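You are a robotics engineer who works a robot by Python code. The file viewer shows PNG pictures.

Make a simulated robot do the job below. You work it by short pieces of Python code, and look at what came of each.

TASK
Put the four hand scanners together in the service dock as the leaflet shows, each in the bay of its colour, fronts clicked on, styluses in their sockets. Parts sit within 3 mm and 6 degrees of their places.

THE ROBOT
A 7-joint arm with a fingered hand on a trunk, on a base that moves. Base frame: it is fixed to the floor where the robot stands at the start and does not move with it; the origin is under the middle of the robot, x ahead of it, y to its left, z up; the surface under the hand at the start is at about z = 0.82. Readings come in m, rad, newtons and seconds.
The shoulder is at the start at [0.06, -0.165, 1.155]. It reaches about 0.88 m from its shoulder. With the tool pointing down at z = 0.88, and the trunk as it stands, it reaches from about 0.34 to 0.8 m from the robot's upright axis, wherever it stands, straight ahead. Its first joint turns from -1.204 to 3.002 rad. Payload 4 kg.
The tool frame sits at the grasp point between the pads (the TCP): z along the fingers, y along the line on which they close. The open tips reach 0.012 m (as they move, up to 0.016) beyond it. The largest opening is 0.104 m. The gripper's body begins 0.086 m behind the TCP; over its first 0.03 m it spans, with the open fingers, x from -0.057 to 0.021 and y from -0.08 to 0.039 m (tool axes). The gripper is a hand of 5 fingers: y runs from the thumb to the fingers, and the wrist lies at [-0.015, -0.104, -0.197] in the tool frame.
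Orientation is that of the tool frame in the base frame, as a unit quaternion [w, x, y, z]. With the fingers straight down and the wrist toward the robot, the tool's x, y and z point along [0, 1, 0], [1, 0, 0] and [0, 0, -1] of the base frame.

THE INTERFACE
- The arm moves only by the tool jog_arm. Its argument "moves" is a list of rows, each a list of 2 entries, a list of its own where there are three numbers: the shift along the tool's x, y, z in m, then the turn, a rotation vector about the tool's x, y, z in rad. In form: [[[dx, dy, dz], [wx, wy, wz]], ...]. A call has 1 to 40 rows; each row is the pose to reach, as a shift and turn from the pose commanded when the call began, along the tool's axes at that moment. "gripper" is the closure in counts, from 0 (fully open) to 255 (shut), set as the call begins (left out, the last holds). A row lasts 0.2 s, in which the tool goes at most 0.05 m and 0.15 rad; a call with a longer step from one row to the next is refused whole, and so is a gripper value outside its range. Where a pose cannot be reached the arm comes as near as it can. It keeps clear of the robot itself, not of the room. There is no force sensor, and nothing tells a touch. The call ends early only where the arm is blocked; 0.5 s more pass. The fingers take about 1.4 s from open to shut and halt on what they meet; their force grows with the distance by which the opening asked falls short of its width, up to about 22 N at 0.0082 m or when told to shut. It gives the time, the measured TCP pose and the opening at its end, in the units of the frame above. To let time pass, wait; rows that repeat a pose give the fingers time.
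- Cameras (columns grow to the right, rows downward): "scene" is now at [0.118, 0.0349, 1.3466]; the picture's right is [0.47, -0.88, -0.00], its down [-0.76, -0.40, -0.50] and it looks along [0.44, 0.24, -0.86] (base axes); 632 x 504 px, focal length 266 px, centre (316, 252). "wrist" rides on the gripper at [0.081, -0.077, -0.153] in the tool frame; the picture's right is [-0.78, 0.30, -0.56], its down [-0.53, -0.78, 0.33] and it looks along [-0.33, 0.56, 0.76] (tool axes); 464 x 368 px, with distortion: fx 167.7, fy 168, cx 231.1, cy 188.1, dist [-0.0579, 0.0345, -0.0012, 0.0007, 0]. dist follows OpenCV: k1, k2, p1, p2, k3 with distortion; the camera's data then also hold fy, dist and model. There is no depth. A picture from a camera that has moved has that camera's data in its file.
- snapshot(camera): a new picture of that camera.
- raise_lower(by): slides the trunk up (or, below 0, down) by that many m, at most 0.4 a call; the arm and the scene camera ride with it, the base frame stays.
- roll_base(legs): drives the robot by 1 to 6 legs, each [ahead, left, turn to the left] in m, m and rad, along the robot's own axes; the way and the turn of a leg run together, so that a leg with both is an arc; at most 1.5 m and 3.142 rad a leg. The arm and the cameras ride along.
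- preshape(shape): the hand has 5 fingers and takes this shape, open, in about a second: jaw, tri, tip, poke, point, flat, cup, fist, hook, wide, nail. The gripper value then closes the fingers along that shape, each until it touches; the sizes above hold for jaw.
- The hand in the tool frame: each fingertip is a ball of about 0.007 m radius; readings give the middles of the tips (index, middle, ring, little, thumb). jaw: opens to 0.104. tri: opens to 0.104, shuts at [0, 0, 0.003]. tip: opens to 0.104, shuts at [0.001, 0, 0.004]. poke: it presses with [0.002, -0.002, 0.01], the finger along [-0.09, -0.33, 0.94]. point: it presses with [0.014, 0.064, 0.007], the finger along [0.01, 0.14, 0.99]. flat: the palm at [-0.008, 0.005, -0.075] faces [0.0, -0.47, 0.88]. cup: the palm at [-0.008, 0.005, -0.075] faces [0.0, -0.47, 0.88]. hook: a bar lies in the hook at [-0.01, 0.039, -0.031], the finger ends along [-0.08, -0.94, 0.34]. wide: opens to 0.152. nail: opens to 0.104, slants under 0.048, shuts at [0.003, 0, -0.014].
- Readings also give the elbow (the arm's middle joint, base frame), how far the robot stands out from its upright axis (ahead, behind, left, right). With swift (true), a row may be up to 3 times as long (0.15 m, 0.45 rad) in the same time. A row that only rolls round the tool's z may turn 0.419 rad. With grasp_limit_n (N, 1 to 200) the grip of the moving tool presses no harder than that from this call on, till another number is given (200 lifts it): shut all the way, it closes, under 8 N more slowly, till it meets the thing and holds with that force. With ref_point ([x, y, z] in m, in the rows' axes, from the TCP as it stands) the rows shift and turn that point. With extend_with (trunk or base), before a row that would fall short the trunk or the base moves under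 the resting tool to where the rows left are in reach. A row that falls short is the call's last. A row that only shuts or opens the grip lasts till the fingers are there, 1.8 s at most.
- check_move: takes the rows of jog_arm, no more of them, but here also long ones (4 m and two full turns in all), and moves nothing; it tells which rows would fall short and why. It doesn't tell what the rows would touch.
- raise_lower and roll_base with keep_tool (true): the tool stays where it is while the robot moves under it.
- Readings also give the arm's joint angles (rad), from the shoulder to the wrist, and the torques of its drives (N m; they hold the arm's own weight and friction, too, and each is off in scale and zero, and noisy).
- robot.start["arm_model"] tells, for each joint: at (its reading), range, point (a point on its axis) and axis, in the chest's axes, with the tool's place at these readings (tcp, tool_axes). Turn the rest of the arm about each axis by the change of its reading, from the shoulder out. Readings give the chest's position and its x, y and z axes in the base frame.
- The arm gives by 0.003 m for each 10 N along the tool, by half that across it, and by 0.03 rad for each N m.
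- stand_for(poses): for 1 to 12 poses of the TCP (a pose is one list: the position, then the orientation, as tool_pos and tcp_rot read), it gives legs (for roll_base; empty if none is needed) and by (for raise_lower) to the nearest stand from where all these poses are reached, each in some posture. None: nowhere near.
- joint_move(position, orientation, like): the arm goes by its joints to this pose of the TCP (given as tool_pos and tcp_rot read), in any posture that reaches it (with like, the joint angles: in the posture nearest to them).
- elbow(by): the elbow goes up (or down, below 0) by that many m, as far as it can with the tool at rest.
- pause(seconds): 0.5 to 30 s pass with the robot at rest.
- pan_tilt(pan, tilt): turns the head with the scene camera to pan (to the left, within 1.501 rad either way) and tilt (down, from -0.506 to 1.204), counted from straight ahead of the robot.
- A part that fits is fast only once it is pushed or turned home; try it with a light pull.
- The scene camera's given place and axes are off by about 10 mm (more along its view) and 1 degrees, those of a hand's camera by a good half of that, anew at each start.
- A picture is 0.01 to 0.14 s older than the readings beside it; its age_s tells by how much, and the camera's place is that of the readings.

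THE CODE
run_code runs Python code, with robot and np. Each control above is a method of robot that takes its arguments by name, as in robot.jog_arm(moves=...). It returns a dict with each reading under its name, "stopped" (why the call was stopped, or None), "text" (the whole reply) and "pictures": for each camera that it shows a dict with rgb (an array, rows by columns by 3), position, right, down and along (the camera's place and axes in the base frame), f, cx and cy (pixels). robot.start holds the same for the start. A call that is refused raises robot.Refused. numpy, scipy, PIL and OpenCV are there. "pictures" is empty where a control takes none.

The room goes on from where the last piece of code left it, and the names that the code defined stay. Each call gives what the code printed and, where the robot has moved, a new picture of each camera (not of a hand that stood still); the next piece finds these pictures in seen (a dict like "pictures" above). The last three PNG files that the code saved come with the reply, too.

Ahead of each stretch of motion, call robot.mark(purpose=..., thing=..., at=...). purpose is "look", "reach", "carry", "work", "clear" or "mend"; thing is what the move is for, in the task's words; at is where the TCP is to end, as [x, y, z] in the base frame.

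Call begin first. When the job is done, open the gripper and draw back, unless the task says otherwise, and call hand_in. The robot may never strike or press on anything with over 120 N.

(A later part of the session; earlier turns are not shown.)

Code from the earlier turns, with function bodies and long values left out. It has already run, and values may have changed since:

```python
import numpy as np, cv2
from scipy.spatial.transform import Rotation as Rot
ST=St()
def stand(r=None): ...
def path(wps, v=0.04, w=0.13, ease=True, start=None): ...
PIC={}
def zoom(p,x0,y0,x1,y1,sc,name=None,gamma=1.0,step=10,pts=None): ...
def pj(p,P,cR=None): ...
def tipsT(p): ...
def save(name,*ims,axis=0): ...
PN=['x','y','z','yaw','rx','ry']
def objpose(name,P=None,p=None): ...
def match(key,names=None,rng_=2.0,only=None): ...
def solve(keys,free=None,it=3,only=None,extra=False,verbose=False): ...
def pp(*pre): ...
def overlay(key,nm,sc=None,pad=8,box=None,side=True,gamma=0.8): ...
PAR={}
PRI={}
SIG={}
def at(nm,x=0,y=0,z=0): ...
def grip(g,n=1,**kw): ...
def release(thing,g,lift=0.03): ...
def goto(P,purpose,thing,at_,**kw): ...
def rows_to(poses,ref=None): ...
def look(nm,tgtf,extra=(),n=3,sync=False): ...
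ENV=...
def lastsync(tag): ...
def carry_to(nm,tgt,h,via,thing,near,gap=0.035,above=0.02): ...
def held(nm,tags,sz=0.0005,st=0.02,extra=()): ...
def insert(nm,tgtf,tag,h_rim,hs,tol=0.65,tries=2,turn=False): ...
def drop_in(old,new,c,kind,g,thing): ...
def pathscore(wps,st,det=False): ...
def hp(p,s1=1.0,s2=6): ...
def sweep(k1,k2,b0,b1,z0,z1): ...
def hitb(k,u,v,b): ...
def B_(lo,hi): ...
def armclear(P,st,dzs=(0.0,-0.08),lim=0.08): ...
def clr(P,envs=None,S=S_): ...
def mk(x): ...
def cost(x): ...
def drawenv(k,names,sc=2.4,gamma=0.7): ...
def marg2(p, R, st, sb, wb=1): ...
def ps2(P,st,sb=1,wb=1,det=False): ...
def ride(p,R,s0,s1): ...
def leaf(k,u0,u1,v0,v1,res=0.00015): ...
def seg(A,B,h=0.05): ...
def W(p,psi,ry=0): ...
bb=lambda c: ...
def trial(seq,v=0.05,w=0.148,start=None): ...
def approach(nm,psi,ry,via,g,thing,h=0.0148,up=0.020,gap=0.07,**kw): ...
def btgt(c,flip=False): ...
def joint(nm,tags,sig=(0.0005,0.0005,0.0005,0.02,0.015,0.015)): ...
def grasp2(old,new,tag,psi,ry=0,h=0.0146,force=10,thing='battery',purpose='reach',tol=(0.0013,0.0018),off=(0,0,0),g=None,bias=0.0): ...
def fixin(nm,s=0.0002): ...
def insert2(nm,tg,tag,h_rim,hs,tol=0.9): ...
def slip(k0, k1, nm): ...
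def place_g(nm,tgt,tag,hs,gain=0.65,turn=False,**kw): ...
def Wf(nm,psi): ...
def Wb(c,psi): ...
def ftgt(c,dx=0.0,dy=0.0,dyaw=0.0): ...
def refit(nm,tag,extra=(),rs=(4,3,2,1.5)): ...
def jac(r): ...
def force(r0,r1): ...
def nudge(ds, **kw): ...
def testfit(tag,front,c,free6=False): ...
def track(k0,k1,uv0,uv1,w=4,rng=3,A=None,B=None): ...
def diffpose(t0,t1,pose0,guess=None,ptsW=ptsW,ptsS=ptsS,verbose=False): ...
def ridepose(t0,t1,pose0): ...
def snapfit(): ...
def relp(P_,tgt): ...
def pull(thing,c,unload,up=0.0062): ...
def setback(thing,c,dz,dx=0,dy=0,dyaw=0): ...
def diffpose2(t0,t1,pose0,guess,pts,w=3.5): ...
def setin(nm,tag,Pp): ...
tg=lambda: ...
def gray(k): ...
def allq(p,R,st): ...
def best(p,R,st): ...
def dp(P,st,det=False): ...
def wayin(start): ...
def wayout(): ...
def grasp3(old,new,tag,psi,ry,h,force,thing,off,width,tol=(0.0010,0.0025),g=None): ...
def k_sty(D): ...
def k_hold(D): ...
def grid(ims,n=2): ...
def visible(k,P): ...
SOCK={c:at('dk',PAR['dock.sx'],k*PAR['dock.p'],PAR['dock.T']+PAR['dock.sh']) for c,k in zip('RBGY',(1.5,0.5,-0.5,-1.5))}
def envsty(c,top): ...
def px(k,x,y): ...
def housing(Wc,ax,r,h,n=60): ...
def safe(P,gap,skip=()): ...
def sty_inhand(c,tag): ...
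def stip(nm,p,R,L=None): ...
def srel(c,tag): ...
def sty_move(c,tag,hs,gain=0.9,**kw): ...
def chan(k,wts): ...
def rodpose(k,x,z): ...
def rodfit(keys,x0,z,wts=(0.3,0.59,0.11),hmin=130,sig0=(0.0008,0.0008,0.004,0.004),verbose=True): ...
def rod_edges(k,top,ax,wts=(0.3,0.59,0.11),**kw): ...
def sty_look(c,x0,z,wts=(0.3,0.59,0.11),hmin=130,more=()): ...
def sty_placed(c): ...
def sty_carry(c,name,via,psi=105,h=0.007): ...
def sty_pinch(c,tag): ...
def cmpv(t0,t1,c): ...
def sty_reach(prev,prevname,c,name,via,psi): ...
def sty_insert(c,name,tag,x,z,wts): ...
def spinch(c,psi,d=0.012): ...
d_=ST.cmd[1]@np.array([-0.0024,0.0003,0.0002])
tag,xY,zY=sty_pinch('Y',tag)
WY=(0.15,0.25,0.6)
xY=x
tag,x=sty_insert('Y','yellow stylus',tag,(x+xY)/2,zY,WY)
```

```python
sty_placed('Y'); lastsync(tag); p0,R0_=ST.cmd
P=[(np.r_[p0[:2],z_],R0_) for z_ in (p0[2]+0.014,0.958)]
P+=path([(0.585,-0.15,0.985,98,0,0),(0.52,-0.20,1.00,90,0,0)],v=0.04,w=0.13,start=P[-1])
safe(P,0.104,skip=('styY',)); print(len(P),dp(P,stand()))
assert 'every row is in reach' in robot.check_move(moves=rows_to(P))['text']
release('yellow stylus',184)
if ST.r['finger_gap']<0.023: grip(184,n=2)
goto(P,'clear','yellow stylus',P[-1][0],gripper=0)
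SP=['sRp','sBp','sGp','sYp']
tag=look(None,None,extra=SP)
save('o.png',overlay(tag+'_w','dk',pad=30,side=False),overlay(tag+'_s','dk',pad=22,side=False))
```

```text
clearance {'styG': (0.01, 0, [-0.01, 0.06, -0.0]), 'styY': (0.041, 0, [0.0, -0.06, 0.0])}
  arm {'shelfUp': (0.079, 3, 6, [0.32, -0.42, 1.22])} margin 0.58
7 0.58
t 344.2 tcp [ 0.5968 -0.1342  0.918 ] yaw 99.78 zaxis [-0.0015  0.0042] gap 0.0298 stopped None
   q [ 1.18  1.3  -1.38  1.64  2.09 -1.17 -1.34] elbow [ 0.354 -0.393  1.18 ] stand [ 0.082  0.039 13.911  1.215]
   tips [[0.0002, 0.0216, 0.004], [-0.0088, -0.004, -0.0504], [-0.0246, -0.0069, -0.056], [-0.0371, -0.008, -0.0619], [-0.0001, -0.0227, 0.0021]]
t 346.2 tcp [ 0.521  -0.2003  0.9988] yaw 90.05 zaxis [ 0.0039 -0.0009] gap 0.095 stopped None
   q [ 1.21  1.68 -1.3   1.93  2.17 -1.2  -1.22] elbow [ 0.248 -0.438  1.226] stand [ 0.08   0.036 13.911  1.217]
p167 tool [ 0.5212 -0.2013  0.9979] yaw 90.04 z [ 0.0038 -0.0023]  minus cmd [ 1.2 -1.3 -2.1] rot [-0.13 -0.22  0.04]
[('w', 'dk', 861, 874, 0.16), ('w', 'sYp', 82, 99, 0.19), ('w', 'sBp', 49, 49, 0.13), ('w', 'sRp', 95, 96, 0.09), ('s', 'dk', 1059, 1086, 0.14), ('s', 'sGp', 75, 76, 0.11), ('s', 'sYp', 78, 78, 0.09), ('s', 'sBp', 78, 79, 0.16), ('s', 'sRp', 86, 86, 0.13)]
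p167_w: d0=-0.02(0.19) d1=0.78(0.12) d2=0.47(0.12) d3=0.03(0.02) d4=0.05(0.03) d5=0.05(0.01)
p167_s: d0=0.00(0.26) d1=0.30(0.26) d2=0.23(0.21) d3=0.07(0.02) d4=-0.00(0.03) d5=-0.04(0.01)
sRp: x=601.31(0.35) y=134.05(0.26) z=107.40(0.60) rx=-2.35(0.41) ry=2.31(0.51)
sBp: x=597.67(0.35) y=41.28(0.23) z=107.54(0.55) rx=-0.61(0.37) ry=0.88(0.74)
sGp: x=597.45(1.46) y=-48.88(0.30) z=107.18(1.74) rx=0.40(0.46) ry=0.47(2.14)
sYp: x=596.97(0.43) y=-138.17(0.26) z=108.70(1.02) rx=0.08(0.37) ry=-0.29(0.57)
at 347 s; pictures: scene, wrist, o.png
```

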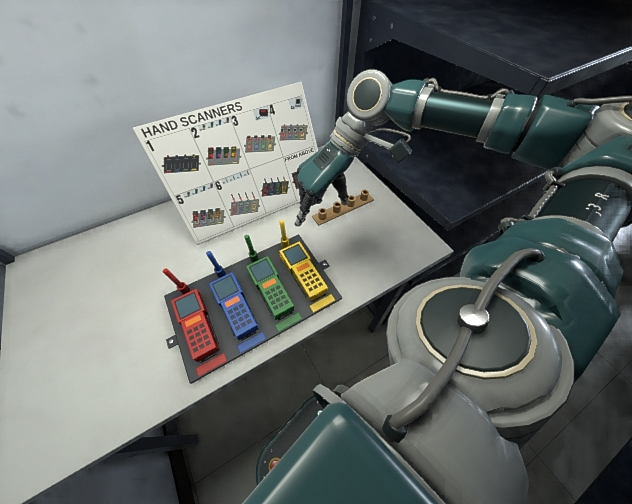

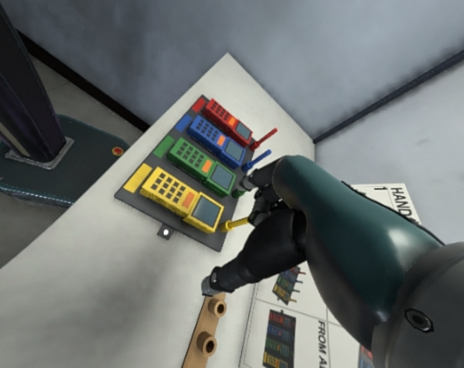

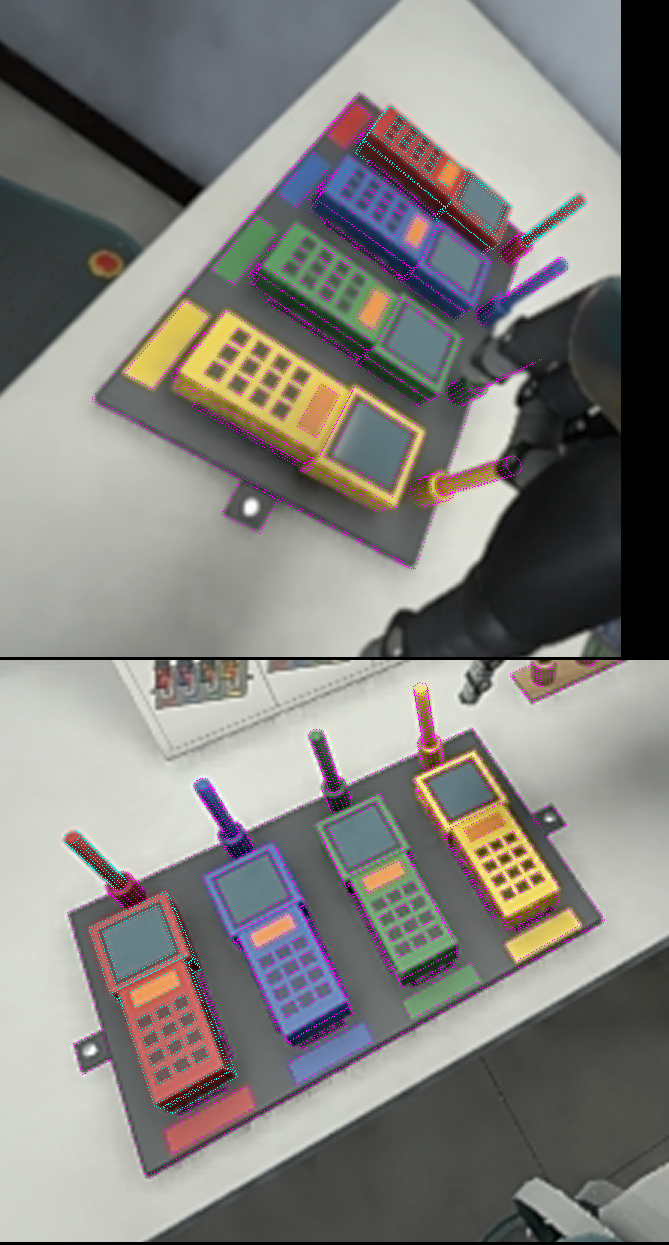

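```python
ks=['p151_w','p152_w','p157_w','p158_w','p160_w','p163_w','p164_w','p166_w','p167_w','p149_s','p155_s','p161_s','p166_s','p167_s']
for nm in SP:
    for n_,s_ in zip(PN,(0.004,0.004,0.001,0,0.06,0.06)): SIG[nm+'.'+n_]=s_
for i in range(3):
    for k in ks: match(k,rng_=1.5)
    s_=solve(ks,free=SP,it=2)
pp(*SP)
for c in 'RBGY':
    nm='s'+c+'p'; print(c,'top/middle/mouth/foot off (mm)',[((at(nm,0,0,-s)-SOCK[c])[:2]*1000).round(1) for s in (0,0.05,0.0715,0.0996)],'foot z vs dock top %.1f'%((at(nm,0,0,-0.0996)[2]-at('dk',0,0,PAR['dock.T'])[2])*1000))
ks2=['p161_w','p163_w','p166_w','p167_w','p161_s','p167_s']
FB=['bY','bG','bB','bR','fY','fG','fB','fR']
for nm in FB:
    for n_ in PN: PRI[nm+'.'+n_]=PAR[nm+'.'+n_]
    for n_,s_ in zip(PN,(0.002,0.002,0,0.03,0,0) if nm[0]=='b' else (0.0003,0.0003,0.001,0.003,0.01,0.01)): SIG[nm+'.'+n_]=s_
for i in range(3):
    for k in ks2: match(k,rng_=2 if i==0 else 1.5)
    s_=solve(ks2,free=FB+ks2,it=2)
pp(*FB)
for c,kk in zip('RBGY',(1.5,0.5,-0.5,-1.5)):
    t,R=objpose('f'+c); t0,R0_=objpose('dk'); d=R0_.T@(t-t0)-[0,kk*PAR['dock.p'],0]; print(c,'front in dock frame vs bay (mm)',(d*1000).round(2),'rot',np.degrees(Rot.from_matrix(R0_.T@R).as_rotvec()).round(2))
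save('o.png',grid([overlay(k,'sRp',pad=10) for k in ('p163_w','p167_s')],1))
```

```text
sRp: x=601.56(0.09) y=134.11(0.10) z=107.35(0.19) rx=-2.41(0.16) ry=2.37(0.13)
sBp: x=598.01(0.11) y=41.32(0.11) z=107.68(0.23) rx=-0.52(0.18) ry=0.64(0.18)
sGp: x=597.54(0.14) y=-48.71(0.13) z=107.40(0.32) rx=0.04(0.21) ry=0.97(0.21)
sYp: x=596.91(0.44) y=-138.20(0.28) z=108.14(0.78) rx=-0.30(0.42) ry=-0.56(0.61)
R top/middle/mouth/foot off (mm) [array([3.1, 2.9]), array([1. , 0.8]), array([ 0.2, -0.1]), array([-1. , -1.3])] foot z vs dock top -0.4
B top/middle/mouth/foot off (mm) [array([ 0.2, -0.2]), array([-0.4, -0.7]), array([-0.6, -0.9]), array([-0.9, -1.1])] foot z vs dock top -0.2
G top/middle/mouth/foot off (mm) [array([ 0.4, -0.6]), array([-0.5, -0.6]), array([-0.8, -0.6]), array([-1.3, -0.6])] foot z vs dock top -0.5
Y top/middle/mouth/foot off (mm) [array([ 0.4, -0.5]), array([ 0.9, -0.8]), array([ 1.1, -0.9]), array([ 1.4, -1. ])] foot z vs dock top 0.2
bY: x=-0.16(0.15) y=-134.91(0.06) yaw=0.32(0.07)
bG: x=0.21(0.11) y=-45.82(0.07) yaw=-0.32(0.08)
bB: x=0.33(0.14) y=45.23(0.08) yaw=1.12(0.09)
bR: x=0.36(0.14) y=134.21(0.09) yaw=1.29(0.10)
fY: x=0.06(0.15) y=0.17(0.07) z=1.80(0.06) yaw=-0.66(0.08) rx=-0.22(0.09) ry=-0.30(0.07)
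fG: x=0.18(0.12) y=0.54(0.09) z=1.76(0.07) yaw=0.55(0.09) rx=0.14(0.08) ry=-0.23(0.07)
fB: x=0.42(0.14) y=0.22(0.10) z=1.89(0.08) yaw=0.65(0.10) rx=0.59(0.15) ry=-0.31(0.08)
fR: x=1.12(0.15) y=-0.01(0.11) z=1.68(0.10) yaw=-1.04(0.11) rx=-0.16(0.18) ry=-0.26(0.09)
R front in dock frame vs bay (mm) [ 1.48 -0.24 25.65] rot [-0.15 -0.27  0.24]
B front in dock frame vs bay (mm) [ 0.74  0.64 25.85] rot [ 0.59 -0.31  1.77]
G front in dock frame vs bay (mm) [ 0.39 -0.46 25.73] rot [ 0.14 -0.23  0.23]
Y front in dock frame vs bay (mm) [-0.1  -0.29 25.76] rot [-0.22 -0.31 -0.34]
at 347 s; pictures: o.png
```

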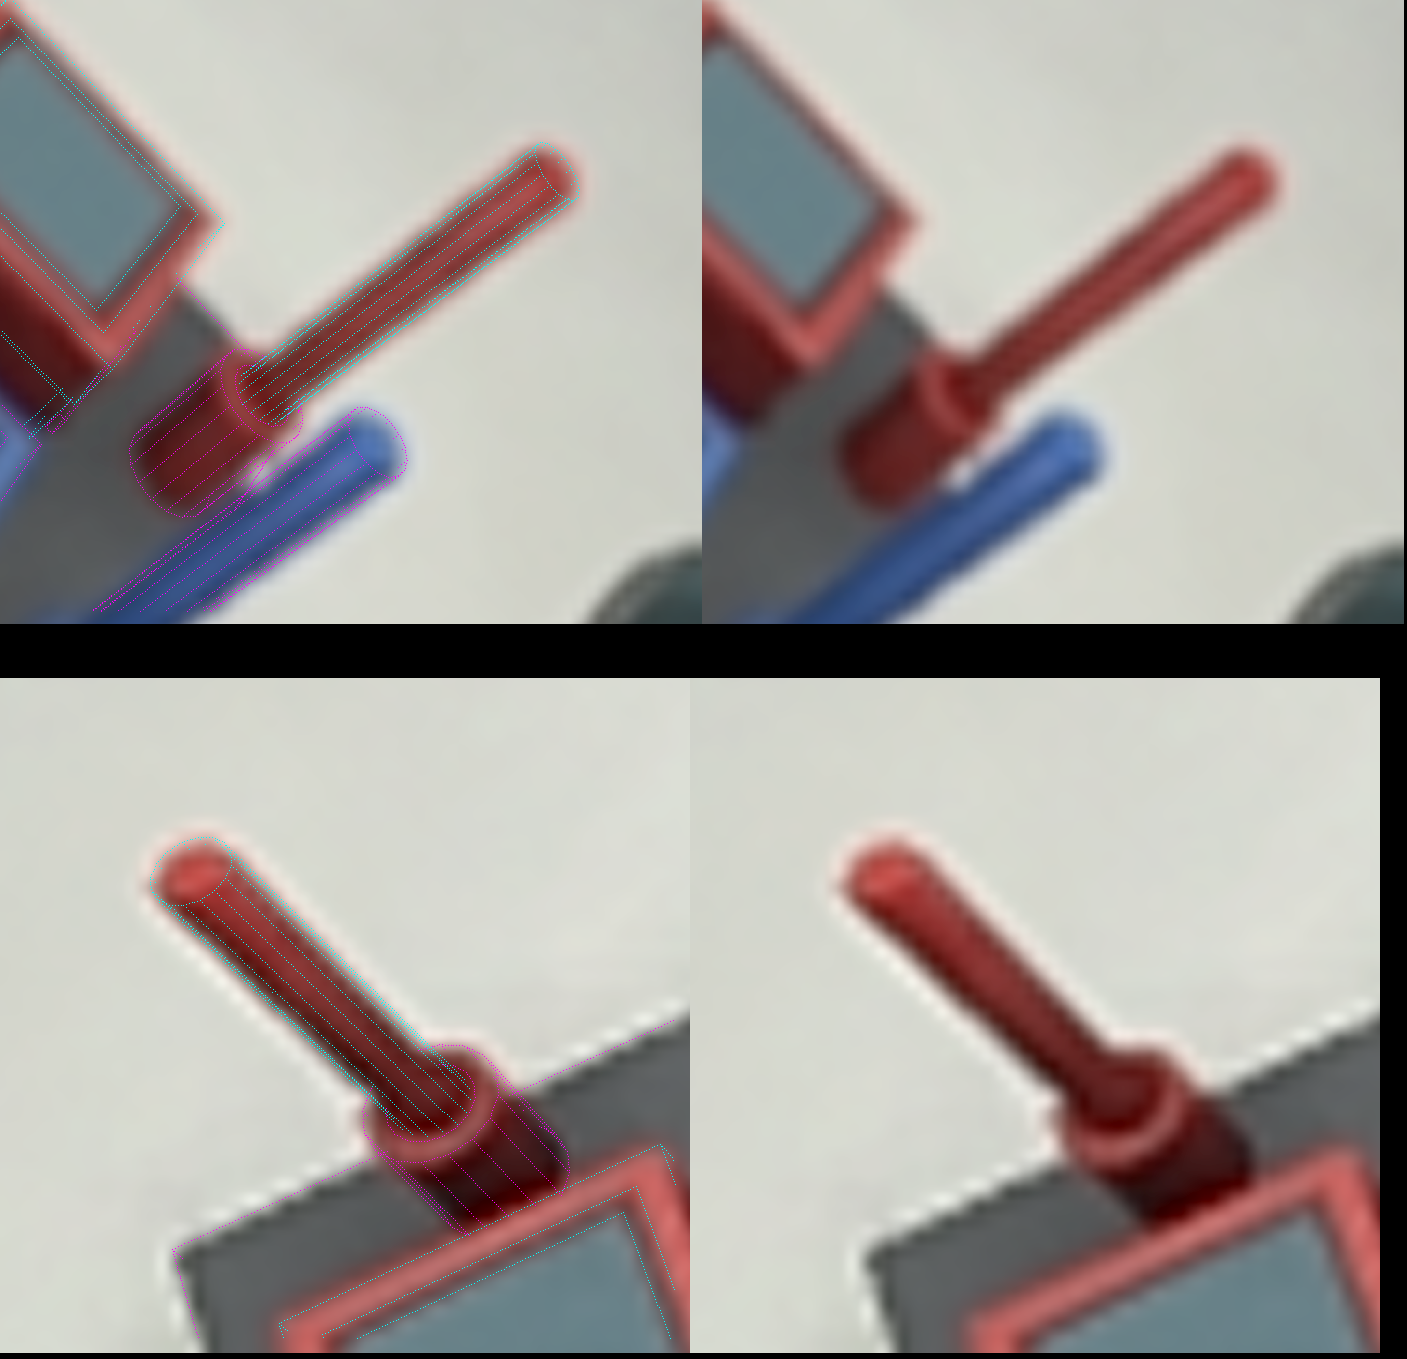

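```python
def leafview(k,res=0.0004):
    c,Rb,h=ENV['leaflet']; u=np.arange(h[1]+0.02,-h[1]-0.02,-res); v=np.arange(h[0]+0.02,-h[0]-0.02,-res); U,V=np.meshgrid(u,v)
    X=c+V[...,None]*Rb[:,0]+U[...,None]*Rb[:,1]; uv=pj(PIC[k],X).astype(np.float32)
    return cv2.remap(np.ascontiguousarray(PIC[k]['rgb']),uv[...,0],uv[...,1],cv2.INTER_CUBIC)
save('o.png',grid([leafview(k,0.0007) for k in ('start_s','p167_s','p155_w')]+[zoom(PIC['p167_s'],150,205,360,390,2.65)]))
PAR0={n:PAR['hd.'+n] for n in ('x','y','yaw')}
for k in ('p167_s',): match(k,['hd'],rng_=2)
solve(['p167_s','p161_w'],free=['hd'],it=2); print({n:round((PAR['hd.'+n]-v)*1000,2) for n,v in PAR0.items()})
print('gap',ST.r['finger_gap'],'tips',tipsT(PIC['p167_w']).round(3))
```

```text
{'x': np.float64(0.05), 'y': np.float64(0.04), 'yaw': np.float64(-0.8)}
gap 0.095 tips [[ 0.52  -0.145  0.996]
 [ 0.53  -0.205  1.046]
 [ 0.545 -0.207  1.055]
 [ 0.557 -0.209  1.061]
 [ 0.521 -0.26   0.997]]
at 347 s; pictures: o.png
```

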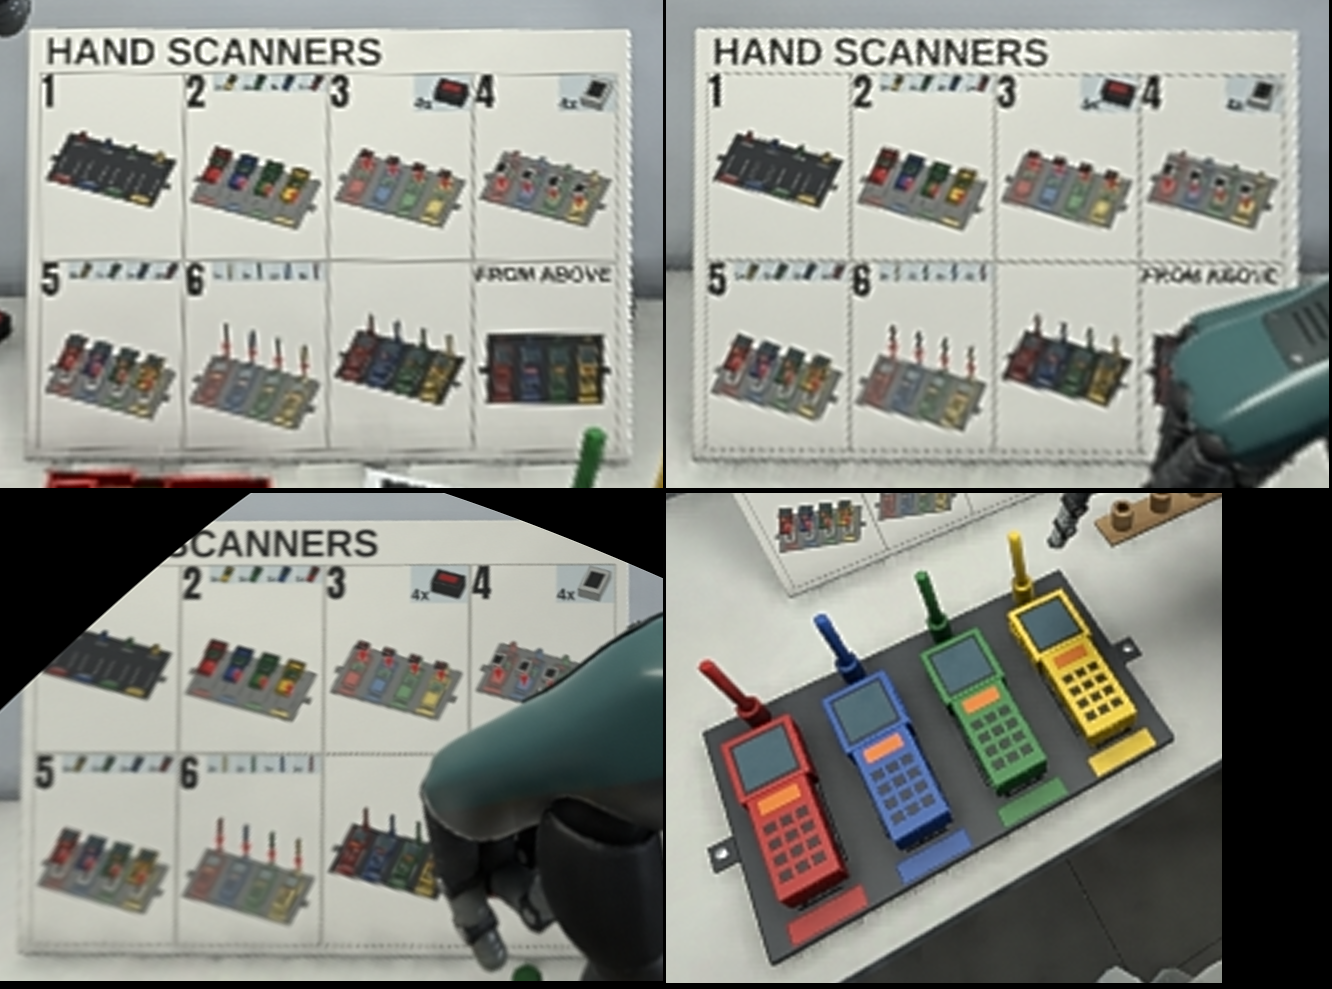

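Request:
hand_in()

```text
Handed in.
```

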